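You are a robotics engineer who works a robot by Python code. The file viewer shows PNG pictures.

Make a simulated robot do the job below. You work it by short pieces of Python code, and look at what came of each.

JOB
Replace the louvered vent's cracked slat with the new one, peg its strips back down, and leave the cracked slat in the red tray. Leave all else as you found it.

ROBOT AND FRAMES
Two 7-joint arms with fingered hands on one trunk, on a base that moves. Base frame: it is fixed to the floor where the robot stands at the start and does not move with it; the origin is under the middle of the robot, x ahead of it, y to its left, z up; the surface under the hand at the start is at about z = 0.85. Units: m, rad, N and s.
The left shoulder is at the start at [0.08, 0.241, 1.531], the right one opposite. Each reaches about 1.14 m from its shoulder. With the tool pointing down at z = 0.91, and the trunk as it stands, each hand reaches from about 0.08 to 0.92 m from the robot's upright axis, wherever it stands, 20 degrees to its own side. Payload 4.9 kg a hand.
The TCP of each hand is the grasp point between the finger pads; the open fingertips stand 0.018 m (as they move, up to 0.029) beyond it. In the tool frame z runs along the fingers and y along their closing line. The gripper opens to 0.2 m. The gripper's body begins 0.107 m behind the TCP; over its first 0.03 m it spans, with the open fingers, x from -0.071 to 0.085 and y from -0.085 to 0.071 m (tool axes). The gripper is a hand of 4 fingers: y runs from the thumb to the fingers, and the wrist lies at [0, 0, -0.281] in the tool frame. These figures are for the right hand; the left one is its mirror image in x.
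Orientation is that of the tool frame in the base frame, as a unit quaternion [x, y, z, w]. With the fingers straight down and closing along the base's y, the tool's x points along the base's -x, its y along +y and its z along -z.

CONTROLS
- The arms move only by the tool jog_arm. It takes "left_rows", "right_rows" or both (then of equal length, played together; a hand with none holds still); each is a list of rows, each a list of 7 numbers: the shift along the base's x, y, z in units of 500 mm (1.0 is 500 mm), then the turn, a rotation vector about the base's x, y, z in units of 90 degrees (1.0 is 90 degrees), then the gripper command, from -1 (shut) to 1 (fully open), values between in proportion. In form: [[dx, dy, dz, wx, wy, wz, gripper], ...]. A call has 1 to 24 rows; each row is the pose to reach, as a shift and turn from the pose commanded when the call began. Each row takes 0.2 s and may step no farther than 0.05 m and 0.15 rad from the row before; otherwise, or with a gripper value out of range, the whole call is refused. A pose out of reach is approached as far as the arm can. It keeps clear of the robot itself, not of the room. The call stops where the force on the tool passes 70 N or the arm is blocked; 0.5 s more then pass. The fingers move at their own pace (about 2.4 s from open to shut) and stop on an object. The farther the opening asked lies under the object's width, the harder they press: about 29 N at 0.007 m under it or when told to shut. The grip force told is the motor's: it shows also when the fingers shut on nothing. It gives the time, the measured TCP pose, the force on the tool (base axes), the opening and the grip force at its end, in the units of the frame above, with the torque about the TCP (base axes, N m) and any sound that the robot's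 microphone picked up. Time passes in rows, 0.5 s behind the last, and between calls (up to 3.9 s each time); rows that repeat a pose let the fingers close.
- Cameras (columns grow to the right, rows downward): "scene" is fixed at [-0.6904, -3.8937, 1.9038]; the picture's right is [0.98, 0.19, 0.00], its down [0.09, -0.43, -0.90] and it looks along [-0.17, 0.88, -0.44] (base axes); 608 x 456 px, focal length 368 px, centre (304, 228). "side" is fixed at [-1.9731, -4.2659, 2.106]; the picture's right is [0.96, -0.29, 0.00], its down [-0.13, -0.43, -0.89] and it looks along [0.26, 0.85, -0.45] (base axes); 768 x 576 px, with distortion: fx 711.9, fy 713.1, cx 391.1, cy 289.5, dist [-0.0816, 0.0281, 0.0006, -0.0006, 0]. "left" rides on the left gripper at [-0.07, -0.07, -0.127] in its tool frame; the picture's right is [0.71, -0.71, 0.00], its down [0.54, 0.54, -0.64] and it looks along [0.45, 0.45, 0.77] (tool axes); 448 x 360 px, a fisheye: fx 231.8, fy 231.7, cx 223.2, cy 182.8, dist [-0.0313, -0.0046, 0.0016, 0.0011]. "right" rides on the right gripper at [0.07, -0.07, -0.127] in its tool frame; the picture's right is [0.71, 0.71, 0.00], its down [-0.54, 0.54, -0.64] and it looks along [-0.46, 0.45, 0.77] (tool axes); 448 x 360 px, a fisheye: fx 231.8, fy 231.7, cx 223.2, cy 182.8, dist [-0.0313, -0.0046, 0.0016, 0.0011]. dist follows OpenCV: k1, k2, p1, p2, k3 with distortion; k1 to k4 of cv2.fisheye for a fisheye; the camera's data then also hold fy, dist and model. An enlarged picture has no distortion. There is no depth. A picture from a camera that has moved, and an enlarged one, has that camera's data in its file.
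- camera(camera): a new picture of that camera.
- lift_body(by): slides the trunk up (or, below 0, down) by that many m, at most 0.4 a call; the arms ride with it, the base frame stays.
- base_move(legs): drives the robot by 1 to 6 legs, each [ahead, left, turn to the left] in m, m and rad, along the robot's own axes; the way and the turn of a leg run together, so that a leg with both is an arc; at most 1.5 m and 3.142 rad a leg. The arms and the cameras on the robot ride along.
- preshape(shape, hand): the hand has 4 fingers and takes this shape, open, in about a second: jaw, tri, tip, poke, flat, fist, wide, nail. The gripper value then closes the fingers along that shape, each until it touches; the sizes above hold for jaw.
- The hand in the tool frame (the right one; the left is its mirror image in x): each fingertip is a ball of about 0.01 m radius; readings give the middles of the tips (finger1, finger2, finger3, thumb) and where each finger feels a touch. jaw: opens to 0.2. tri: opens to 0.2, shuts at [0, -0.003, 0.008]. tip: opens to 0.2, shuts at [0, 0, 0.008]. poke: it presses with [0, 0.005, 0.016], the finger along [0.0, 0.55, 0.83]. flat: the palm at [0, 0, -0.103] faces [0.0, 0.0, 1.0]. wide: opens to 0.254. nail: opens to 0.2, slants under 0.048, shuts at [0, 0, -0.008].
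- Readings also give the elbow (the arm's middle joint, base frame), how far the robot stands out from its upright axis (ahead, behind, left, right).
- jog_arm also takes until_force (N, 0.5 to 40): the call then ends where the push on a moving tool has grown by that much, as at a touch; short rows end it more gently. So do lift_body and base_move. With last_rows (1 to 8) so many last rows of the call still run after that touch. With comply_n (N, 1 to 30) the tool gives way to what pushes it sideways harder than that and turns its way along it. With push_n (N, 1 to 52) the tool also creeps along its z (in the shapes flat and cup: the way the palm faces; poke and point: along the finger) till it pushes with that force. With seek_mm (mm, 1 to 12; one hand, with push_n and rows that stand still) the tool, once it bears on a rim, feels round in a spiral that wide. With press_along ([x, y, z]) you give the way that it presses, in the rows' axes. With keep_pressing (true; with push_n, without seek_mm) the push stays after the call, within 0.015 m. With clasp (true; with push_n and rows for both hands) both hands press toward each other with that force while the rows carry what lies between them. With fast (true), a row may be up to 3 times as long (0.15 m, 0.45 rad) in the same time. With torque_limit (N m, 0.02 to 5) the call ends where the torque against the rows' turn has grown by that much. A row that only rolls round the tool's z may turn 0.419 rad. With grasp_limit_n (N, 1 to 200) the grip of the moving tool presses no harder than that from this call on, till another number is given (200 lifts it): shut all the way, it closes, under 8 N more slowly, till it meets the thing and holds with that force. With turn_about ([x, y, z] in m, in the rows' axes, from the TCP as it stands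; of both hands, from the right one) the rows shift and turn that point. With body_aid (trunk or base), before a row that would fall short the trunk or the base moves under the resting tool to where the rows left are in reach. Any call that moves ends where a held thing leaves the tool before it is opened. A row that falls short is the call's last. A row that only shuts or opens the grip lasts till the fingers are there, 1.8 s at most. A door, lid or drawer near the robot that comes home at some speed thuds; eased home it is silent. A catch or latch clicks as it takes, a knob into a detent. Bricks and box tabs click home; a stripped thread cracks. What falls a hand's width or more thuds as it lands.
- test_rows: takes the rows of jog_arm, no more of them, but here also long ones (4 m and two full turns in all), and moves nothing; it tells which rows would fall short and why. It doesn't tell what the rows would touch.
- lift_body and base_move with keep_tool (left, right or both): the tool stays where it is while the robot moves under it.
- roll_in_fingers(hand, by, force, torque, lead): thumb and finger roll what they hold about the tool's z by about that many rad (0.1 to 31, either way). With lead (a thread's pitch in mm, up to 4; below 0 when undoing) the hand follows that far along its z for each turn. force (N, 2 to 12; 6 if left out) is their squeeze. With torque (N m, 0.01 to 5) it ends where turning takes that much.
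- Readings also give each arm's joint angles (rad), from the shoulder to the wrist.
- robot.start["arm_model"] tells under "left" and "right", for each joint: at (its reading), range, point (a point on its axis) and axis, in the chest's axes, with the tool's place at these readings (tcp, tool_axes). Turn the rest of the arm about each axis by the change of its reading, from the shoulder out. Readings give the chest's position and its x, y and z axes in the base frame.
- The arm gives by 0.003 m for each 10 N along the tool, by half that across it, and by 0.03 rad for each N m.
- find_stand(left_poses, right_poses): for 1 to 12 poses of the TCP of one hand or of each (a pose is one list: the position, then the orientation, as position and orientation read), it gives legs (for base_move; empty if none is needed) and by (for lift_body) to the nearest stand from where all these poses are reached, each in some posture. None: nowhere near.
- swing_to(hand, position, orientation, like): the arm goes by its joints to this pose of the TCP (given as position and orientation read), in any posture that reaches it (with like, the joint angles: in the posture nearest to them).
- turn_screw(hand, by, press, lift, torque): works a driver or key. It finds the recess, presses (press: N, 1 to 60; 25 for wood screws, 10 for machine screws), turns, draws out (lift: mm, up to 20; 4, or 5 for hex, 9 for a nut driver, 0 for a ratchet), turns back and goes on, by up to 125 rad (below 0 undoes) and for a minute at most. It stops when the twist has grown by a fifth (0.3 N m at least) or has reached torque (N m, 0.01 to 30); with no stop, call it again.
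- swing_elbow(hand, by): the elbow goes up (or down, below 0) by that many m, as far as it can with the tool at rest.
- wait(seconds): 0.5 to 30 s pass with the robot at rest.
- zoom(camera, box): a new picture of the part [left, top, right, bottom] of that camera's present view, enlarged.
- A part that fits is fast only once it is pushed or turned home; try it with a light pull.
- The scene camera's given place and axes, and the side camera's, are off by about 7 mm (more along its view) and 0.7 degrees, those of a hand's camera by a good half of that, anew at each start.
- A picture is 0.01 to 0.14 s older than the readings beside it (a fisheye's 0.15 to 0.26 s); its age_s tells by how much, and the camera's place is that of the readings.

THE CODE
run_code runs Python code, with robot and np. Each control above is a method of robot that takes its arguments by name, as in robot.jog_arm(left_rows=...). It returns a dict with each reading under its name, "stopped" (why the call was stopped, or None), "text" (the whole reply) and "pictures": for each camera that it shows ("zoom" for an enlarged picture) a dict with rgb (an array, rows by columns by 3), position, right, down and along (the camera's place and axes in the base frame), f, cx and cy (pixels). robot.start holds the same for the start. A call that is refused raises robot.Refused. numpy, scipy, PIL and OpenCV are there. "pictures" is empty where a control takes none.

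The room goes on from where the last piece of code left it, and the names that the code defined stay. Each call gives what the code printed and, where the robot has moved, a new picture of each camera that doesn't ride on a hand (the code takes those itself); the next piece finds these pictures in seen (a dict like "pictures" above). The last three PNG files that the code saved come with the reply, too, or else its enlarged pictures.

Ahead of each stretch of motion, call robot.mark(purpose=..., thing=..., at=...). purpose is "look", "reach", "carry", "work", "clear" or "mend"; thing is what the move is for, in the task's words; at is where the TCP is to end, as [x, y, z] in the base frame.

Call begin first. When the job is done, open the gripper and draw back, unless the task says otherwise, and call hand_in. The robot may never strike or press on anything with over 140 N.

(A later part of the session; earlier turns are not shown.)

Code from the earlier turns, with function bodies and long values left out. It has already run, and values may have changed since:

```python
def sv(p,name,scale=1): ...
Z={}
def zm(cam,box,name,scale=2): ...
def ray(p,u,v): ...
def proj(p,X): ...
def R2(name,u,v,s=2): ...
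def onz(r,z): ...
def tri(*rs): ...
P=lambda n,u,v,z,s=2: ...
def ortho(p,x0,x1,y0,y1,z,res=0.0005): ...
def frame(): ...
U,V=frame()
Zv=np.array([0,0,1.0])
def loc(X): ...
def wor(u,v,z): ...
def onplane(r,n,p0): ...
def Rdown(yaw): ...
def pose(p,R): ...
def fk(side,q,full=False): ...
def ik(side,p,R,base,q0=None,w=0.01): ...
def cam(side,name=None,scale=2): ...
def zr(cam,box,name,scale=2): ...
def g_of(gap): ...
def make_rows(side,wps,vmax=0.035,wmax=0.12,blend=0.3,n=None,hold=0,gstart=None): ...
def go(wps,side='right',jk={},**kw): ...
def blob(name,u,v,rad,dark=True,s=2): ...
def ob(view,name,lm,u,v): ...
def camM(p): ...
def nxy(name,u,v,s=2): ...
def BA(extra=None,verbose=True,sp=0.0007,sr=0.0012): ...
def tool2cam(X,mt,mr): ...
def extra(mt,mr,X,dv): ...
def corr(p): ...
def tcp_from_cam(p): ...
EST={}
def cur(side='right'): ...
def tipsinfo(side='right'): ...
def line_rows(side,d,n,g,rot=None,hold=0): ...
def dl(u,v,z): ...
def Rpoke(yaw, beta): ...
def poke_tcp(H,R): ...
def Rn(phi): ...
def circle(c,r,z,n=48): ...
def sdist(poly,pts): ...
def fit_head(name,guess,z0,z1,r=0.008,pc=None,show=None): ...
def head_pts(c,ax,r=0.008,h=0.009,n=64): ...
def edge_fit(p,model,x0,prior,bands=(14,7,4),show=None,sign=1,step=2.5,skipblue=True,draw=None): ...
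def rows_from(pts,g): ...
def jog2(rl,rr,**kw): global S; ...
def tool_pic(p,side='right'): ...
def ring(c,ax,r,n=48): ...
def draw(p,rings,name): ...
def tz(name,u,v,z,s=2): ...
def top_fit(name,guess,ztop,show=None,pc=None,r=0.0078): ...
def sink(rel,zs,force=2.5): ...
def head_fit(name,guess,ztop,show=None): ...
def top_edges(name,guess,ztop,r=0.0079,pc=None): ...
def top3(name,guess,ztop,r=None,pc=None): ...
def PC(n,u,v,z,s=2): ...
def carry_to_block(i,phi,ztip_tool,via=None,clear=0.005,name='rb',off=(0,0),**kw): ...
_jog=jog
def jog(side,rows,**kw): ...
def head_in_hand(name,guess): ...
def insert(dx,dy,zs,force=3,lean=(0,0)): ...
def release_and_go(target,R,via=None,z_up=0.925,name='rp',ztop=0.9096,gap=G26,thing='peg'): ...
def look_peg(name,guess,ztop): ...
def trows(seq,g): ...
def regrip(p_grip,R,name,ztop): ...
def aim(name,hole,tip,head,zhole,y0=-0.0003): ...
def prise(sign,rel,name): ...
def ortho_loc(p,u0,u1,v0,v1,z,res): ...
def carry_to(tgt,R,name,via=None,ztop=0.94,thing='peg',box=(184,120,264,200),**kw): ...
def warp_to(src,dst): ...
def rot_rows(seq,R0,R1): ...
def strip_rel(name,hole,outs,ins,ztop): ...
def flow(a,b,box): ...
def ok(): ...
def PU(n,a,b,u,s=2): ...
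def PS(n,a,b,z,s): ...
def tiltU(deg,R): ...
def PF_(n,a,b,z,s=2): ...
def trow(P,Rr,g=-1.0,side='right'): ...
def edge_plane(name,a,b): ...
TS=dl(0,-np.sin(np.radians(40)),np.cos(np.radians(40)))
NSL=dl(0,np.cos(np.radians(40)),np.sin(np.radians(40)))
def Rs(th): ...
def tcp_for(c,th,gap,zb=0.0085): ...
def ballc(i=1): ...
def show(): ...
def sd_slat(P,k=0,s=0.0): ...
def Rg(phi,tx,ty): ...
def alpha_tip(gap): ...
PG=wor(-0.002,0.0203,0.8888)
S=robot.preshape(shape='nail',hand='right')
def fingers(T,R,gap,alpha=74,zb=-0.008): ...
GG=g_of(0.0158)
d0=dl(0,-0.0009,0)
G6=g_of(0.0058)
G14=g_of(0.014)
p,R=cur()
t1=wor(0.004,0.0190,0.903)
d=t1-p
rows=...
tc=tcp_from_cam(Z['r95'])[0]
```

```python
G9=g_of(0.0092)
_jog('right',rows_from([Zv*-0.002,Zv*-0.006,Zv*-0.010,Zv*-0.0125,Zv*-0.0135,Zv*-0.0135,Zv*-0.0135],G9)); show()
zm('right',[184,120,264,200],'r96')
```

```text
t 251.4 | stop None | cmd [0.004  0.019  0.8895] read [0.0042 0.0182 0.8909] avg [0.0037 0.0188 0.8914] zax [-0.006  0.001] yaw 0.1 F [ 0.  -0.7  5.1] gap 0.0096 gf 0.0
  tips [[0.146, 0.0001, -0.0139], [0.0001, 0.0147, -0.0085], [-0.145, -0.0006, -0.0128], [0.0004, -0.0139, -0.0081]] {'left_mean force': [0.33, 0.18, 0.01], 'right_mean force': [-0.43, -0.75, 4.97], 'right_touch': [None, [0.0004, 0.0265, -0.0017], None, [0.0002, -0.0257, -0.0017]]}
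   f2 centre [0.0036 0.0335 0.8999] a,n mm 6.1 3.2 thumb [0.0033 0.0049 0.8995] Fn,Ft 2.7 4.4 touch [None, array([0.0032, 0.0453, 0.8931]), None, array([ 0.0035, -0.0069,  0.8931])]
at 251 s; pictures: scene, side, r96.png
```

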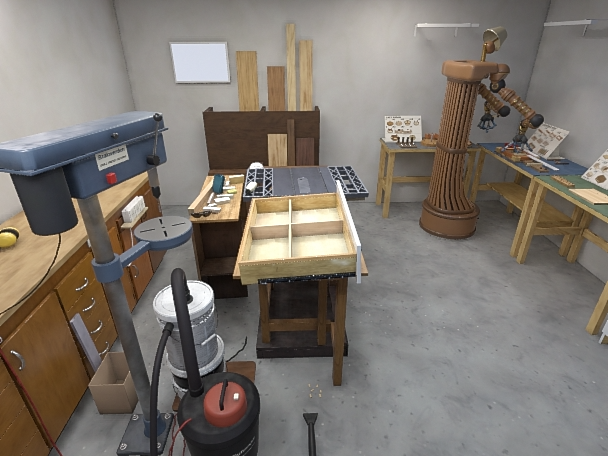

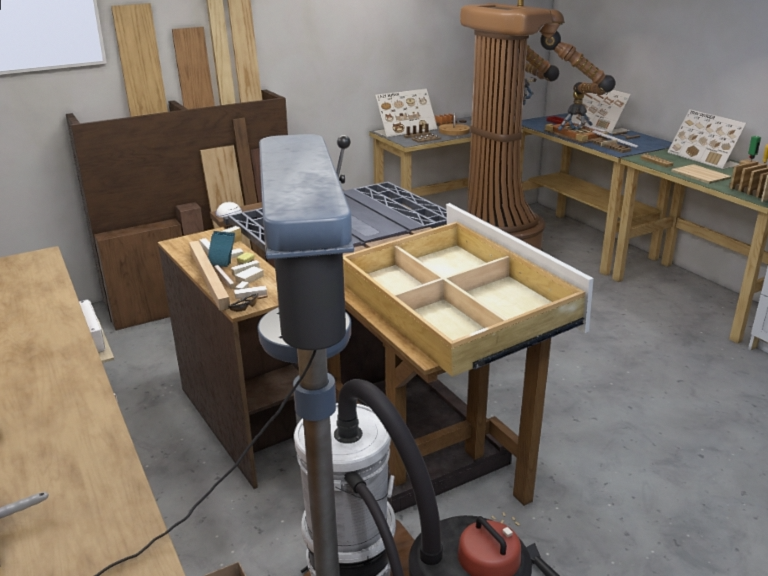

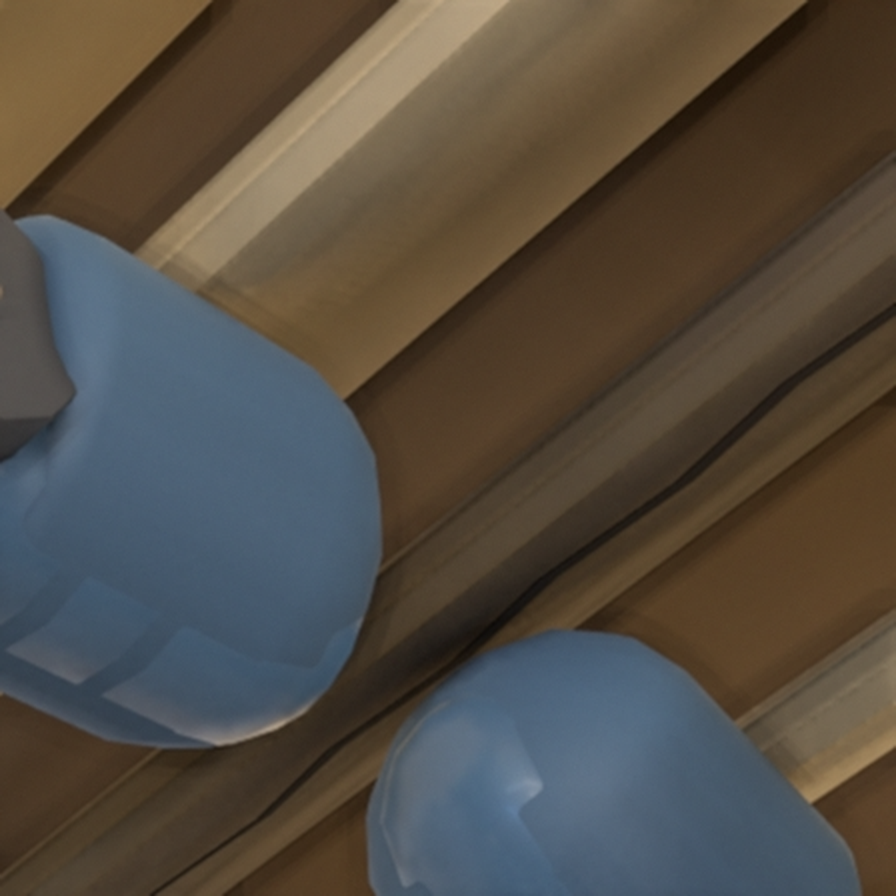

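```python
robot.mark(purpose='work',thing='cracked slat',at=list(cur()[0]+TS*0.014))
d0=dl(0,0.0016,-0.0007)
_jog('right',rows_from([d0*0.4,d0*0.8,d0,d0,d0,d0],-1.0),grasp_limit_n=4.5); show()
zm('right',[184,120,264,200],'r97')
```

```text
t 253.0 | stop None | cmd [0.004  0.0206 0.8888] read [0.0023 0.0207 0.8891] avg [0.0026 0.0211 0.8898] zax [-0.006  0.003] yaw 0.1 F [-0.8  0.8  4.2] gap 0.0021 gf 4.7
  tips [[0.1254, 0.0001, 0.0008], [-0.0002, 0.0106, -0.0087], [-0.1341, 0.0002, -0.0031], [0.0004, -0.01, -0.0085]] {'left_mean force': [0.05, 0.43, 0.07], 'right_mean force': [-0.15, 0.66, 4.09], 'right_touch': [None, [0.0001, 0.0061, 0.0], None, [0.0001, -0.0091, -0.001]]}
   f2 centre [0.0028 0.0316 0.8986] a,n mm 6.3 0.9 thumb [0.0023 0.011  0.8983] Fn,Ft 3.3 2.7 touch [None, array([0.0025, 0.0272, 0.8898]), None, array([0.0025, 0.012 , 0.8908])]
at 253 s; pictures: scene, side, r97.png
```

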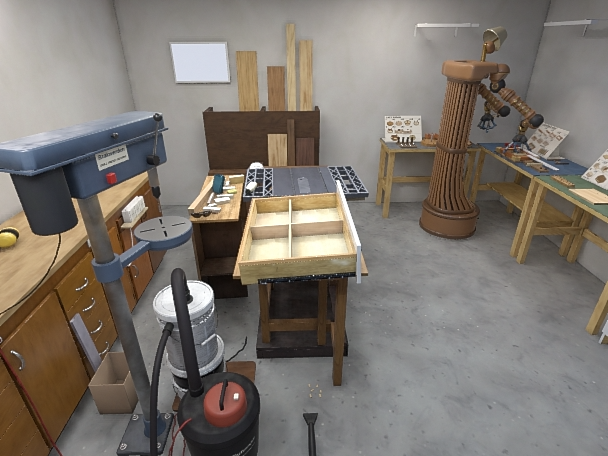

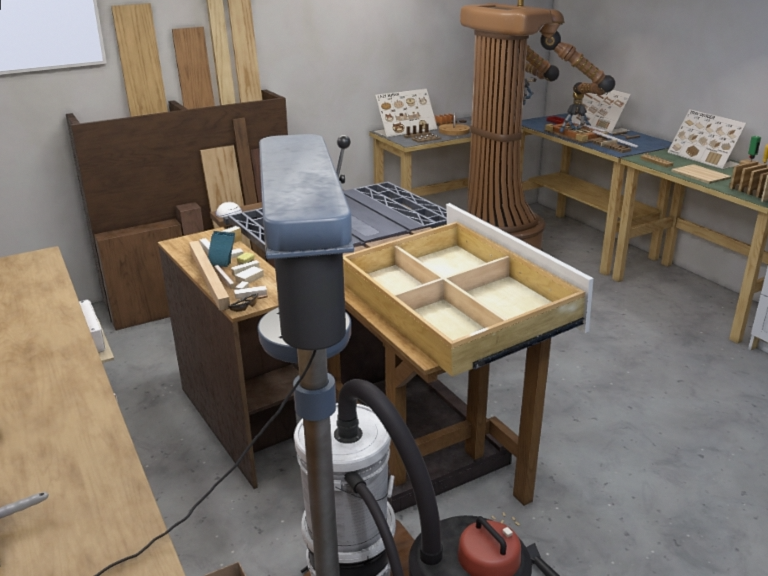

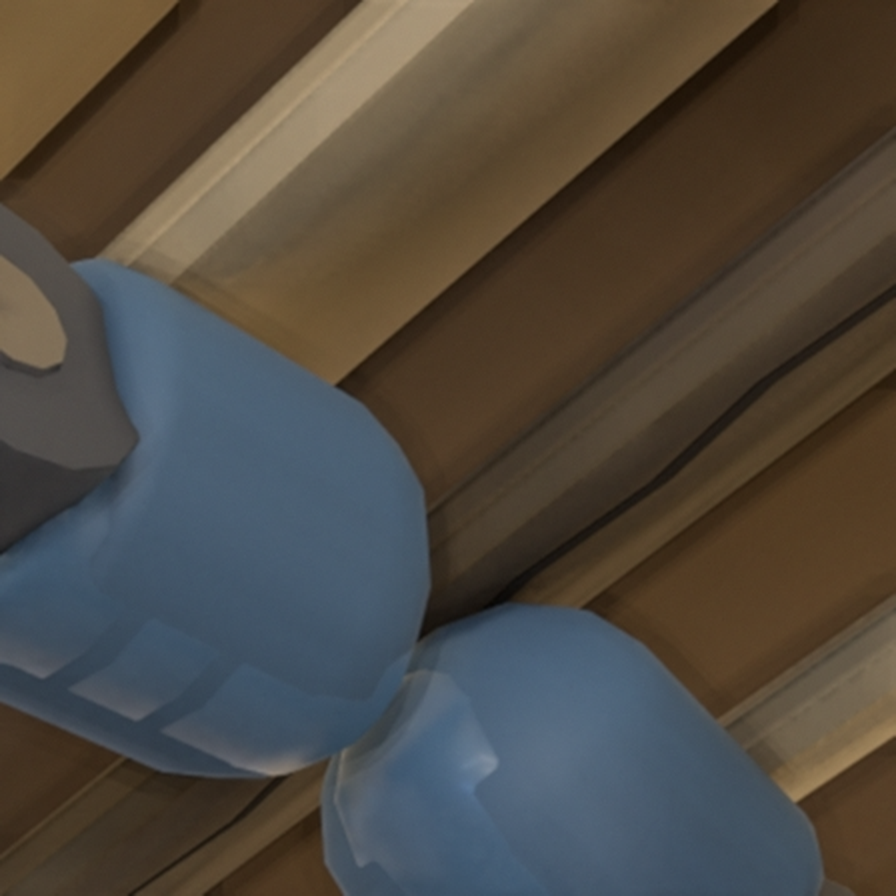

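```python
def mf():
    F=np.array(S['right_mean force']); print('   mean u,v,z',np.array([F@U,F@V,F[2]]).round(2),'n,t',round(F@NSL,2),round(F@TS,2),'torque',S['right_ft_torque']); return F
d0=dl(0,0.0003,0.0018)
_jog('right',rows_from([d0*0.5,d0,d0,d0,d0],-1.0)); show(); mf()
zm('right',[184,120,264,200],'r98'); zm('side',[572,120,600,141],'s98',1.5)
```

```text
t 254.1 | stop None | cmd [0.004  0.0209 0.8906] read [0.0024 0.021  0.8895] avg [0.0027 0.0214 0.8902] zax [-0.006  0.003] yaw 0.1 F [-0.2  0.5  1.3] gap 0.0016 gf 4.2
  tips [[0.1239, 0.0, 0.0019], [-0.0002, 0.0106, -0.0087], [-0.1341, 0.0002, -0.0031], [0.0004, -0.01, -0.0085]] {'left_mean force': [0.08, -0.42, 0.27], 'right_mean force': [-0.37, -0.05, 0.42], 'right_touch': [None, [0.0008, 0.0028, 0.0007], None, [0.0, -0.0034, 0.0]]}
   f2 centre [0.0029 0.0319 0.8989] a,n mm 6.4 1.3 thumb [0.0024 0.0113 0.8987] Fn,Ft 1.2 0.7 touch [None, array([0.0019, 0.0242, 0.8895]), None, array([0.0027, 0.018 , 0.8902])]
   mean u,v,z [-0.37  0.03  0.42] n,t 0.3 0.3 torque [0.02, -0.03, 0.0]
at 254 s; pictures: scene, side, r98.png, s98.png
```

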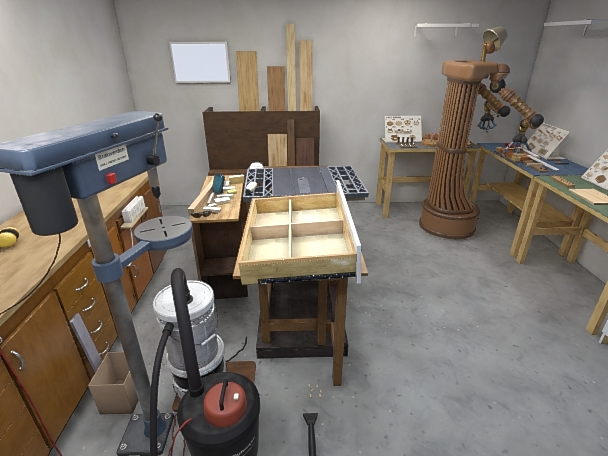

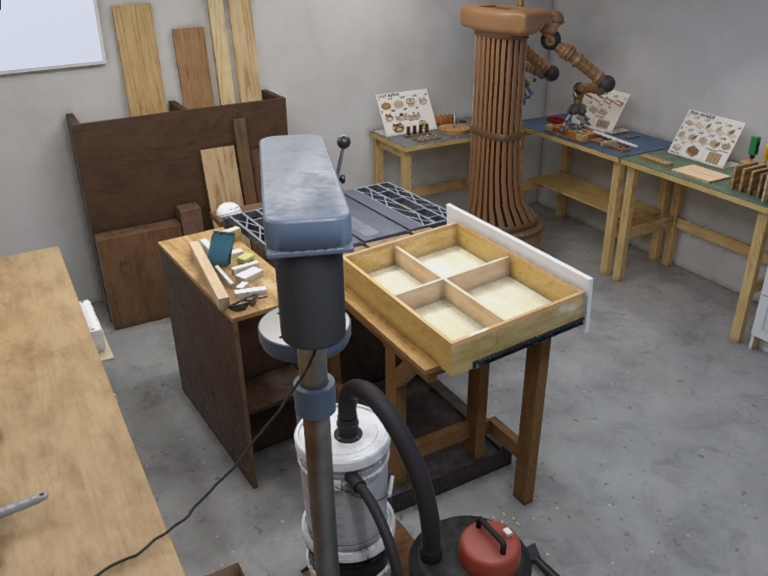

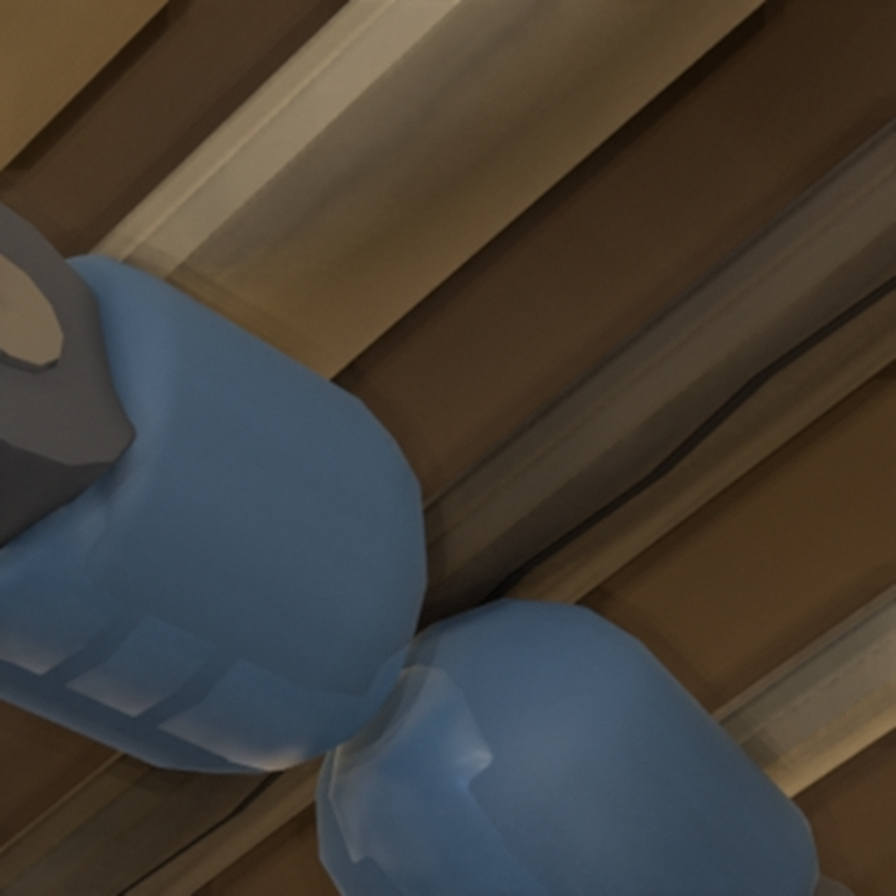

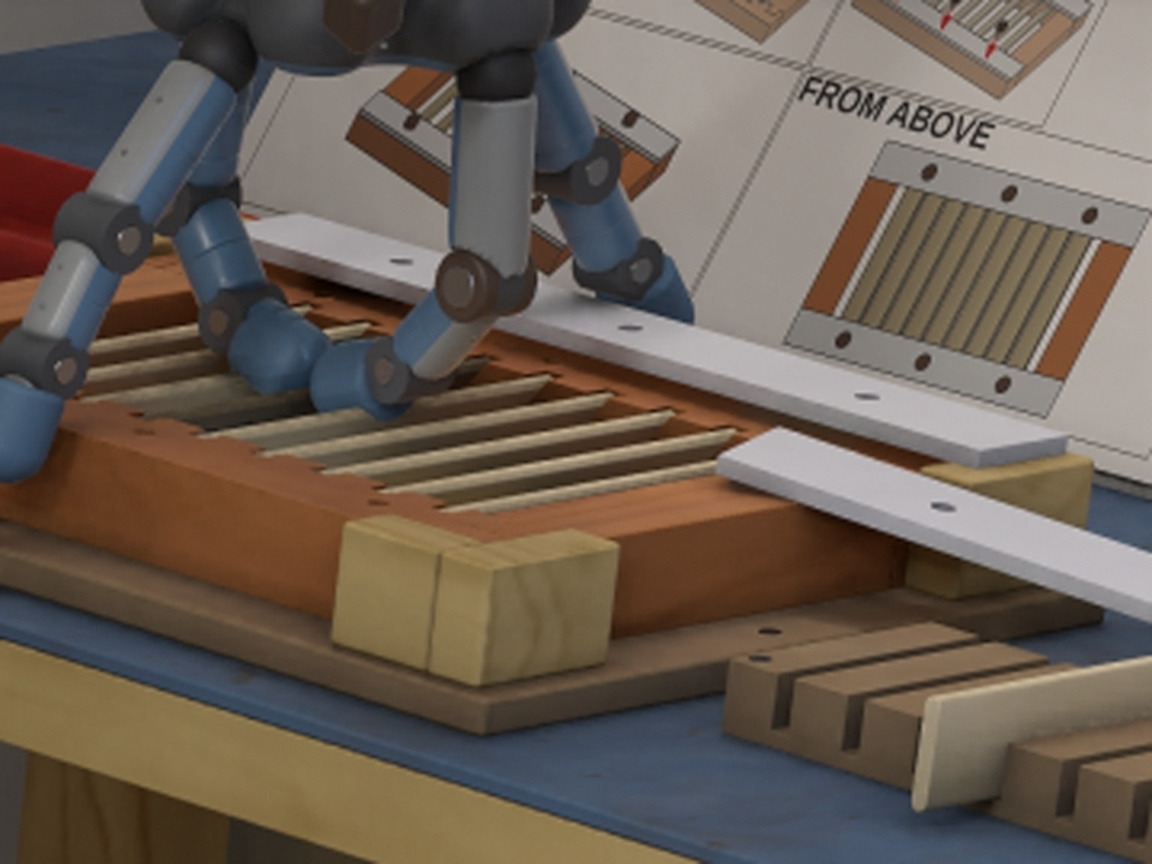

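```python
r=zm('side',[566,114,610,147],'a1')
r=zm('side',[574,122,594,137],'a2')
r=zm('right',[150,85,300,235],'a3')
```

```text
at 254 s; pictures: a1.png, a2.png, a3.png
```

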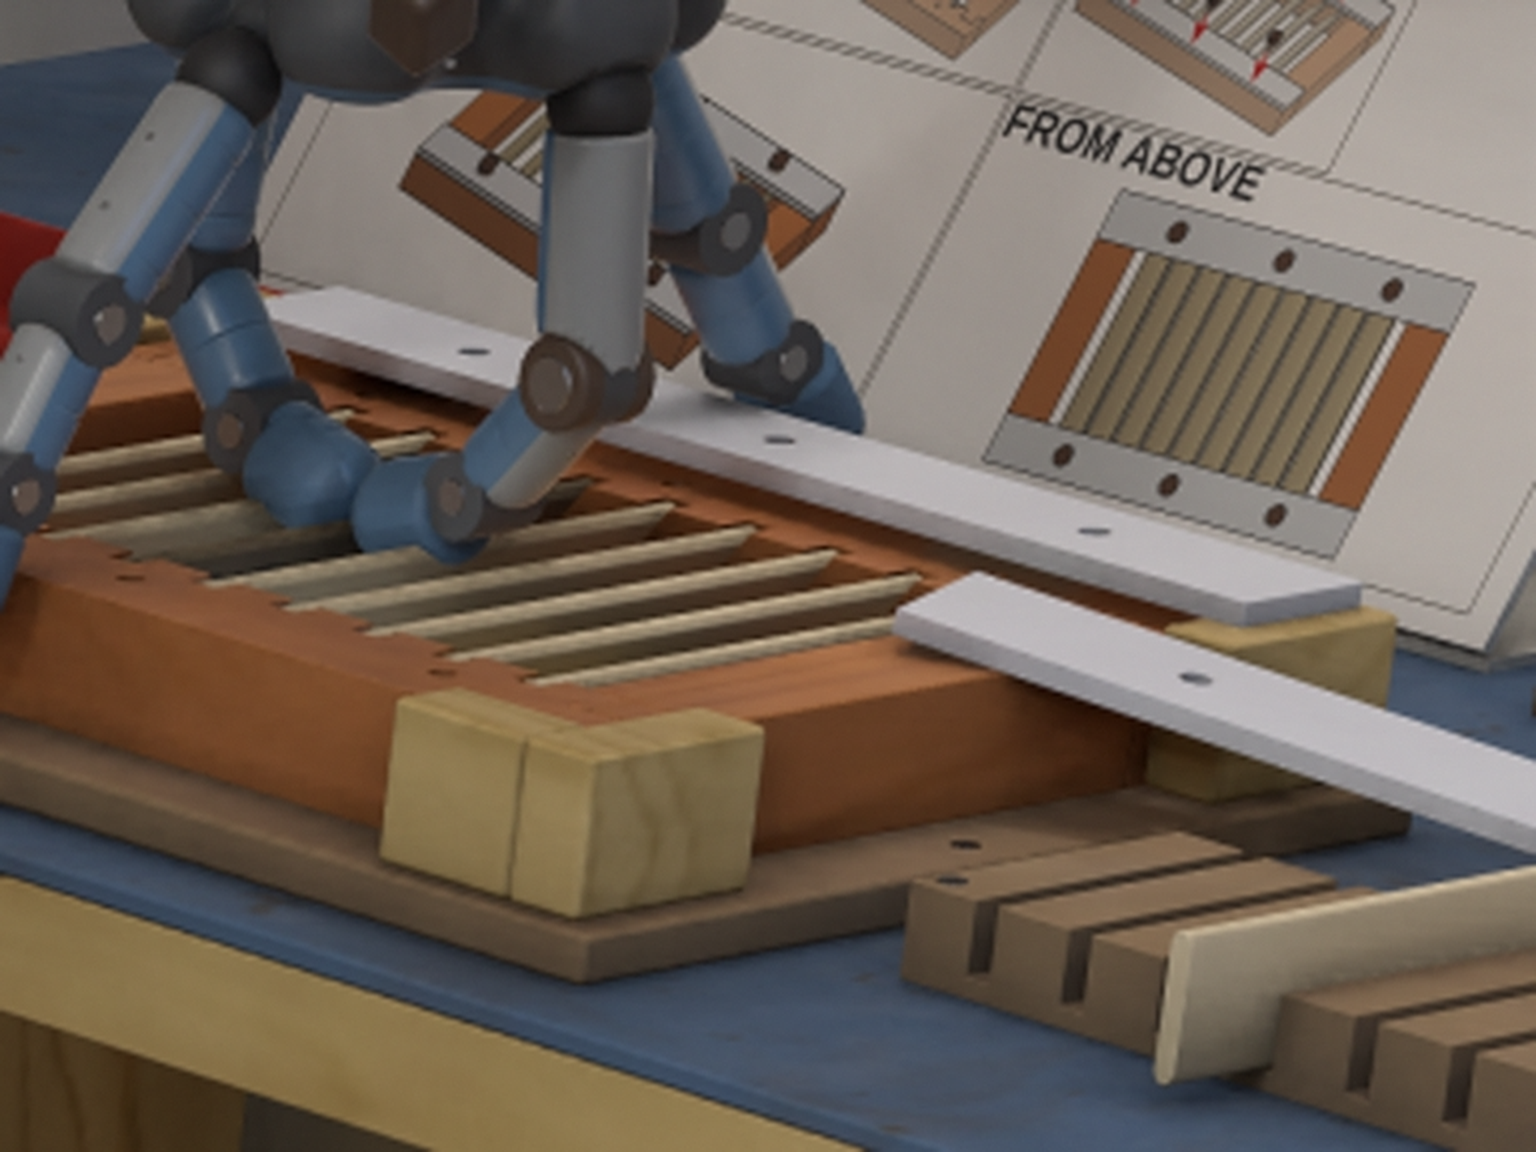

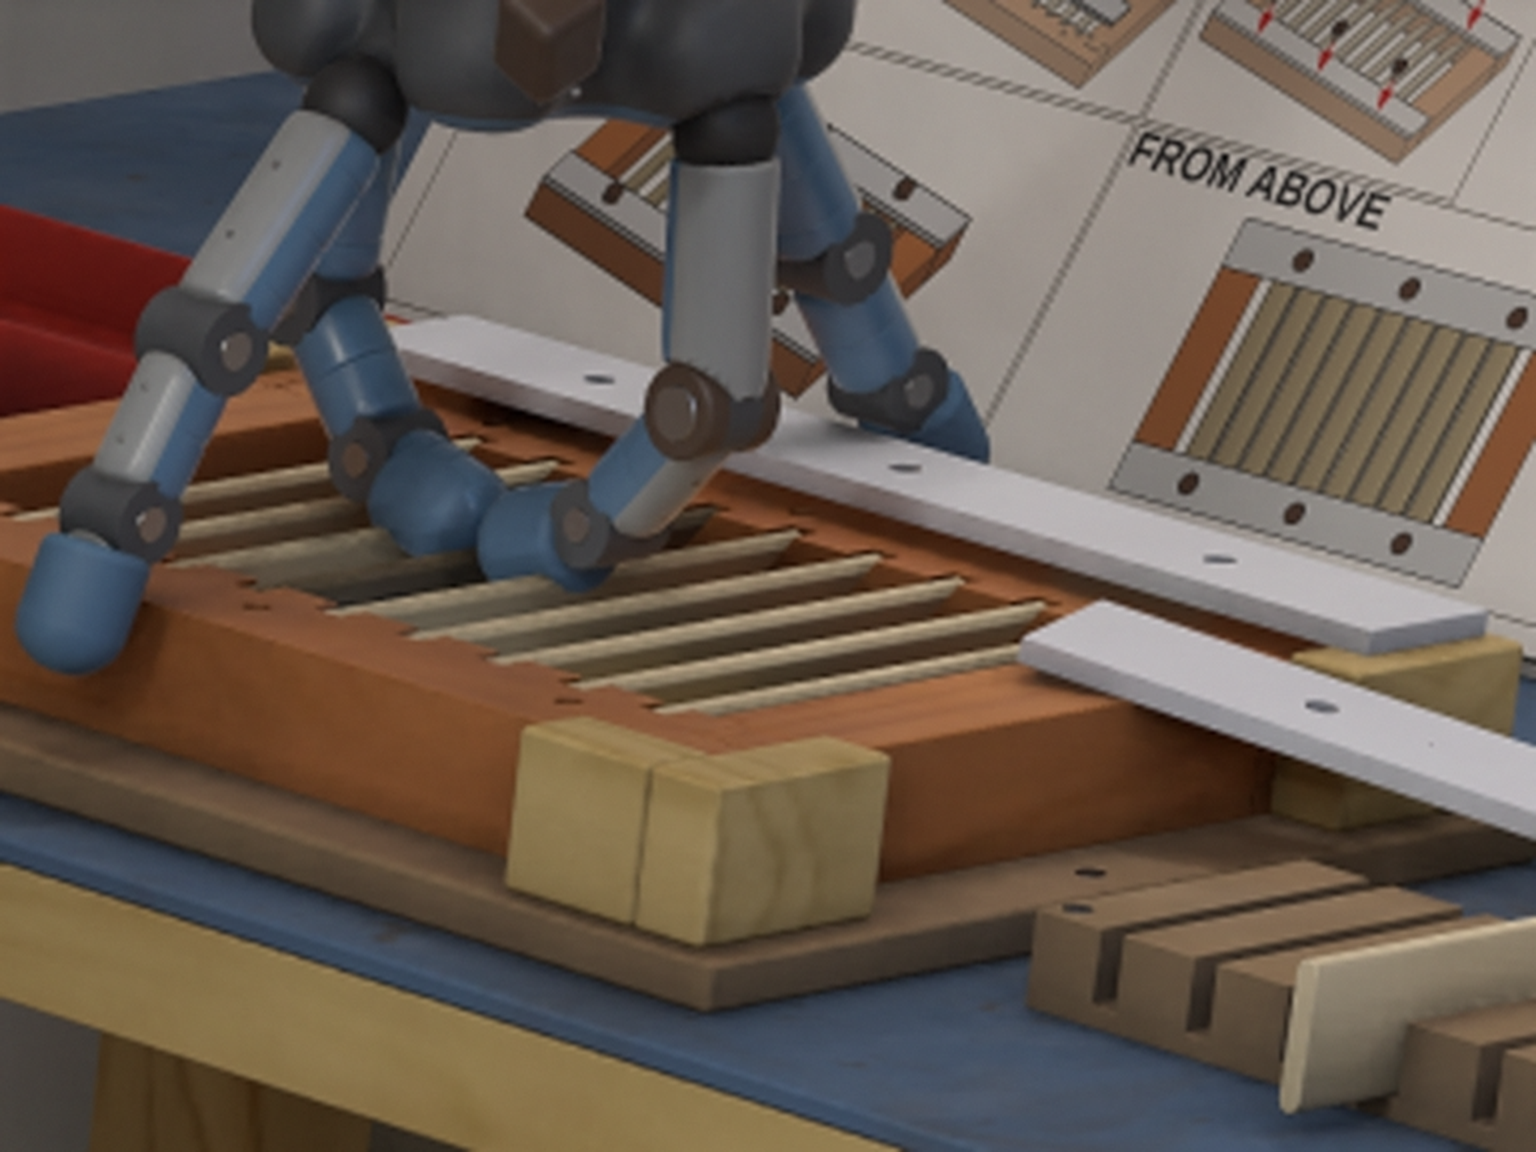

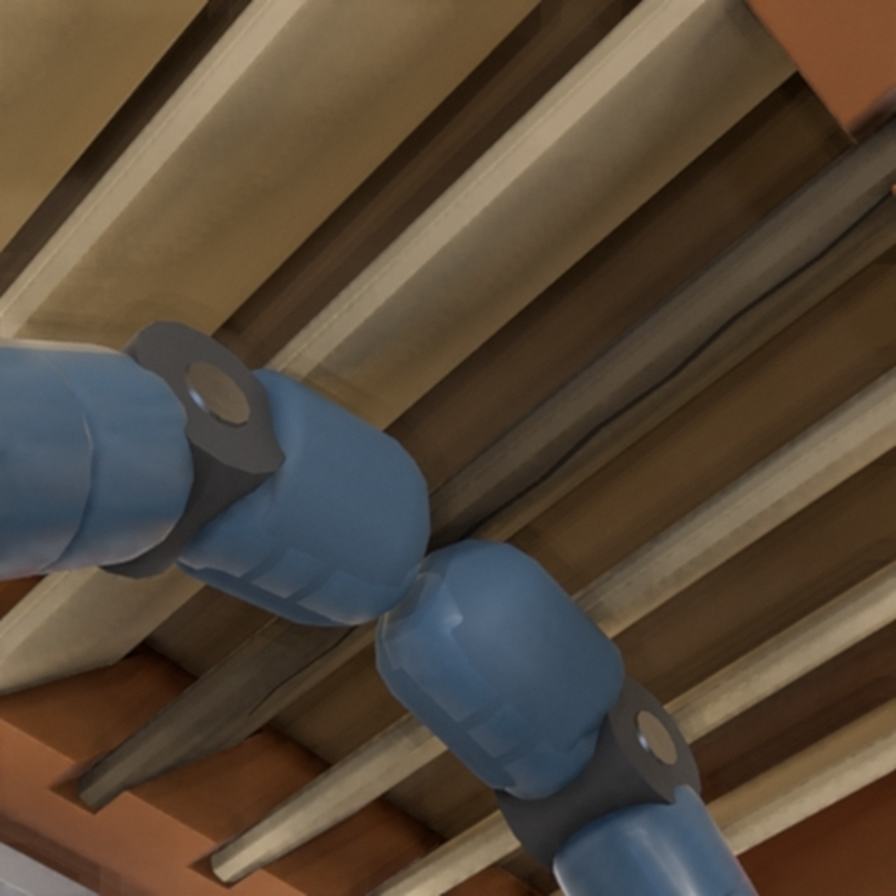

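```python
print(np.round(trows([(TS*0.001,0.01)],-1.0),4))
tipsinfo()
p,R=cur()
print(loc(p), S['right_touch'], S['right_finger_gap'], S['right_finger_force'])
print(EST if 'EST' in globals() else None)
```

```text
[[ 0.0003 -0.0013  0.0015  0.0062  0.0014  0.     -1.    ]]
  tips [[0.1239, 0.0, 0.0019], [-0.0002, 0.0106, -0.0087], [-0.1341, 0.0002, -0.0031], [0.0004, -0.01, -0.0085]] {'left_mean force': [0.08, -0.42, 0.27], 'right_mean force': [-0.37, -0.05, 0.42], 'right_touch': [None, [0.0008, 0.0028, 0.0007], None, [0.0, -0.0034, 0.0]]}
[0.004  0.0209 0.8906] [None, [0.0008, 0.0028, 0.0007], None, [0.0, -0.0034, 0.0]] 0.0016 4.2
{'right': (array([0.6932, 0.0623, 0.8906]), Rotation.from_matrix(array([[-0.9744, -0.225 ,  0.    ],
                            [-0.225 ,  0.9744,  0.    ],
                            [-0.    , -0.    , -1.    ]])))}
at 254 s; pictures: none, as the robot has not moved
```

```python
p,R=cur()
robot.mark(purpose='work',thing='cracked slat',at=[float(x) for x in p+TS*0.04])
seq=[(TS*0.001*k+NSL*0.0001*k,np.radians(0.5*k)) for k in range(1,6)]
seq+= [seq[-1]]*2
r=_jog('right',trows(seq,-1.0))
tipsinfo(); mf()
r=zm('side',[574,122,594,137],'a2')
r=zm('right',[150,85,300,235],'a3')
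```

```text
t 255.8 | stop stopped in row 7 (right hand): the held thing left the tool; the commanded pose is now the measured one | cmd [0.004  0.0181 0.8948] read [0.0033 0.0182 0.895 ] avg [0.0028 0.0179 0.8947] zax [-0.007  0.043] yaw 0.09 F [-0.3 -0.2  0.7] gap 0.0 gf 4.6
  tips [[0.1239, 0.0, 0.0019], [0.0001, 0.0079, -0.0091], [-0.1241, 0.0003, 0.0024], [-0.0002, -0.0071, -0.009]] {'left_mean force': [0.55, -0.14, -0.54], 'right_mean force': [0.21, 0.8, 0.71]}
   mean u,v,z [0.38 0.73 0.71] n,t 1.02 0.07 torque [0.0, -0.02, 0.06]
at 256 s; pictures: scene, side, a2.png, a3.png
```

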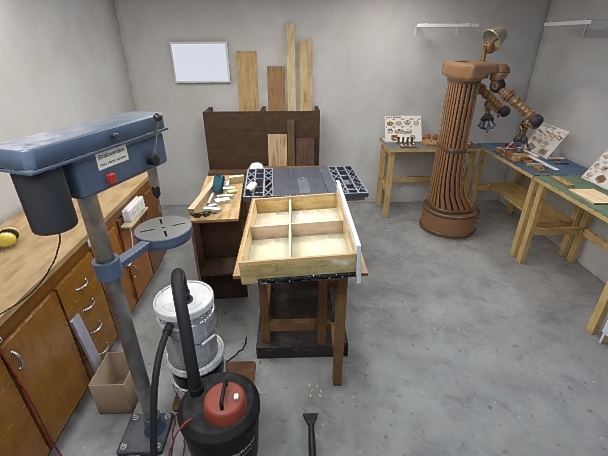

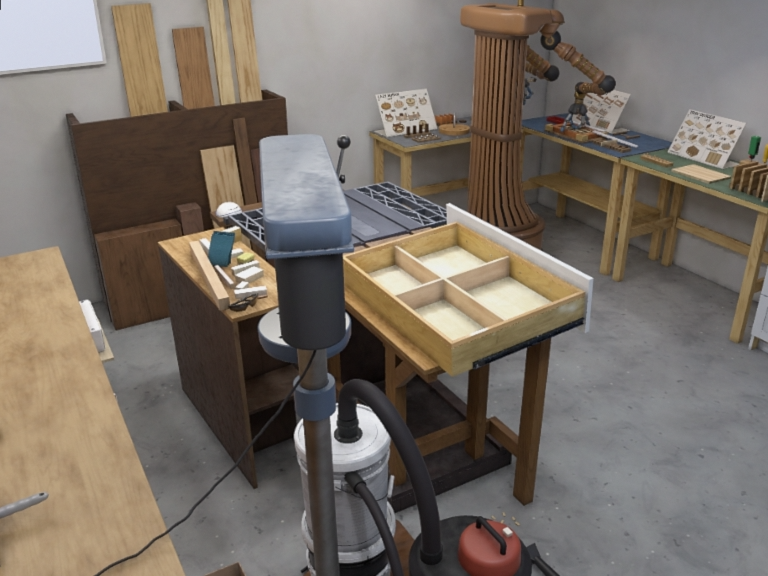

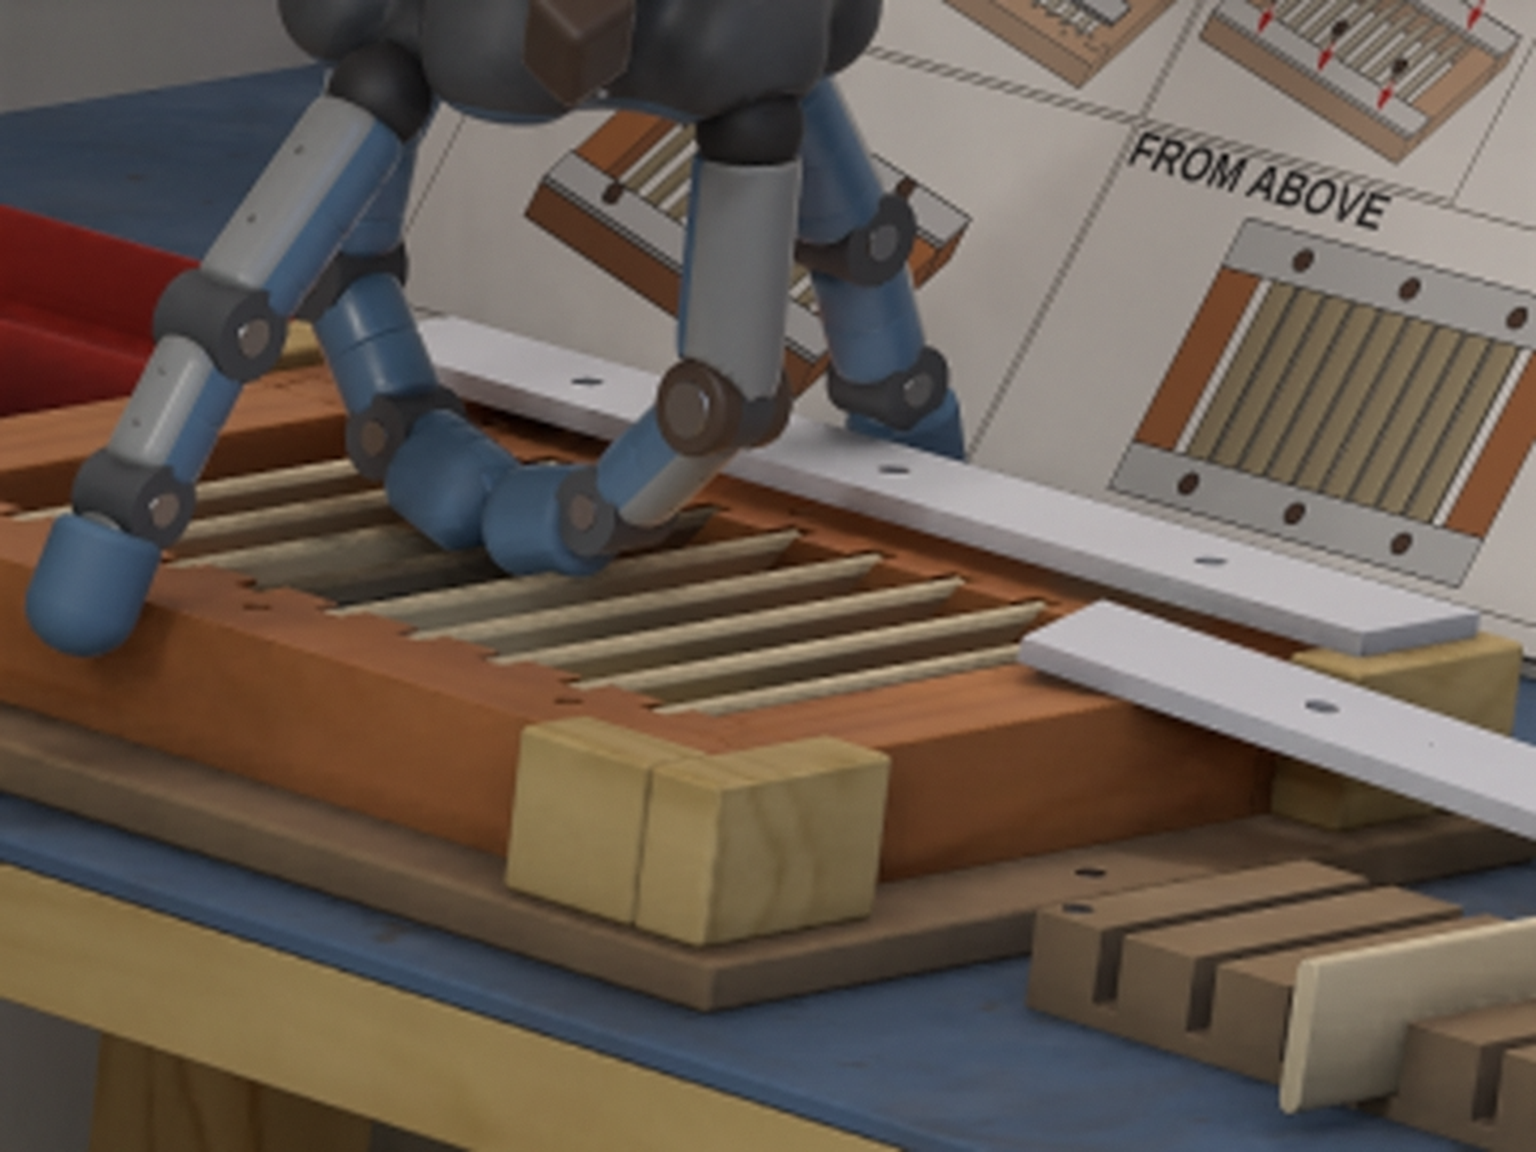

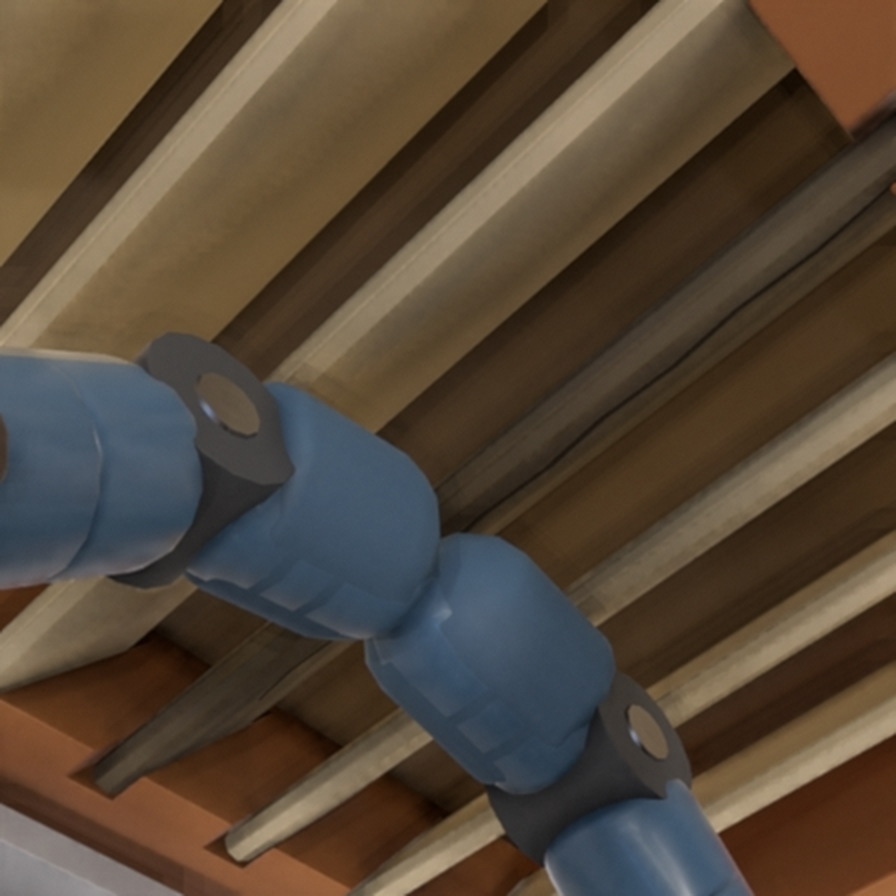

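```python
import linecache
print(fingers.__code__.co_filename, trows.__code__.co_filename, mf.__code__.co_filename, Rs.__code__.co_filename)
ks=[k for k in linecache.cache.keys() if not k.endswith('.py') or 'piece' in k or 'step' in k]
print(ks[-40:])
```

```text
code139 code58 code145 code125
['code112', 'code113', 'code114', 'code115', 'code116', 'code117', 'code118', 'code119', 'code120', 'code121', 'code122', 'code123', 'code124', 'code125', 'code126', 'code127', 'code128', 'code129', 'code130', 'code131', 'code132', 'code133', 'code134', 'code135', 'code136', 'code137', 'code138', 'code139', 'code140', 'code141', 'code142', 'code143', 'code144', 'code145', 'code146', 'code147', 'code148', 'code149', 'code150', 'code151']
at 256 s; pictures: none, as the robot has not moved
```

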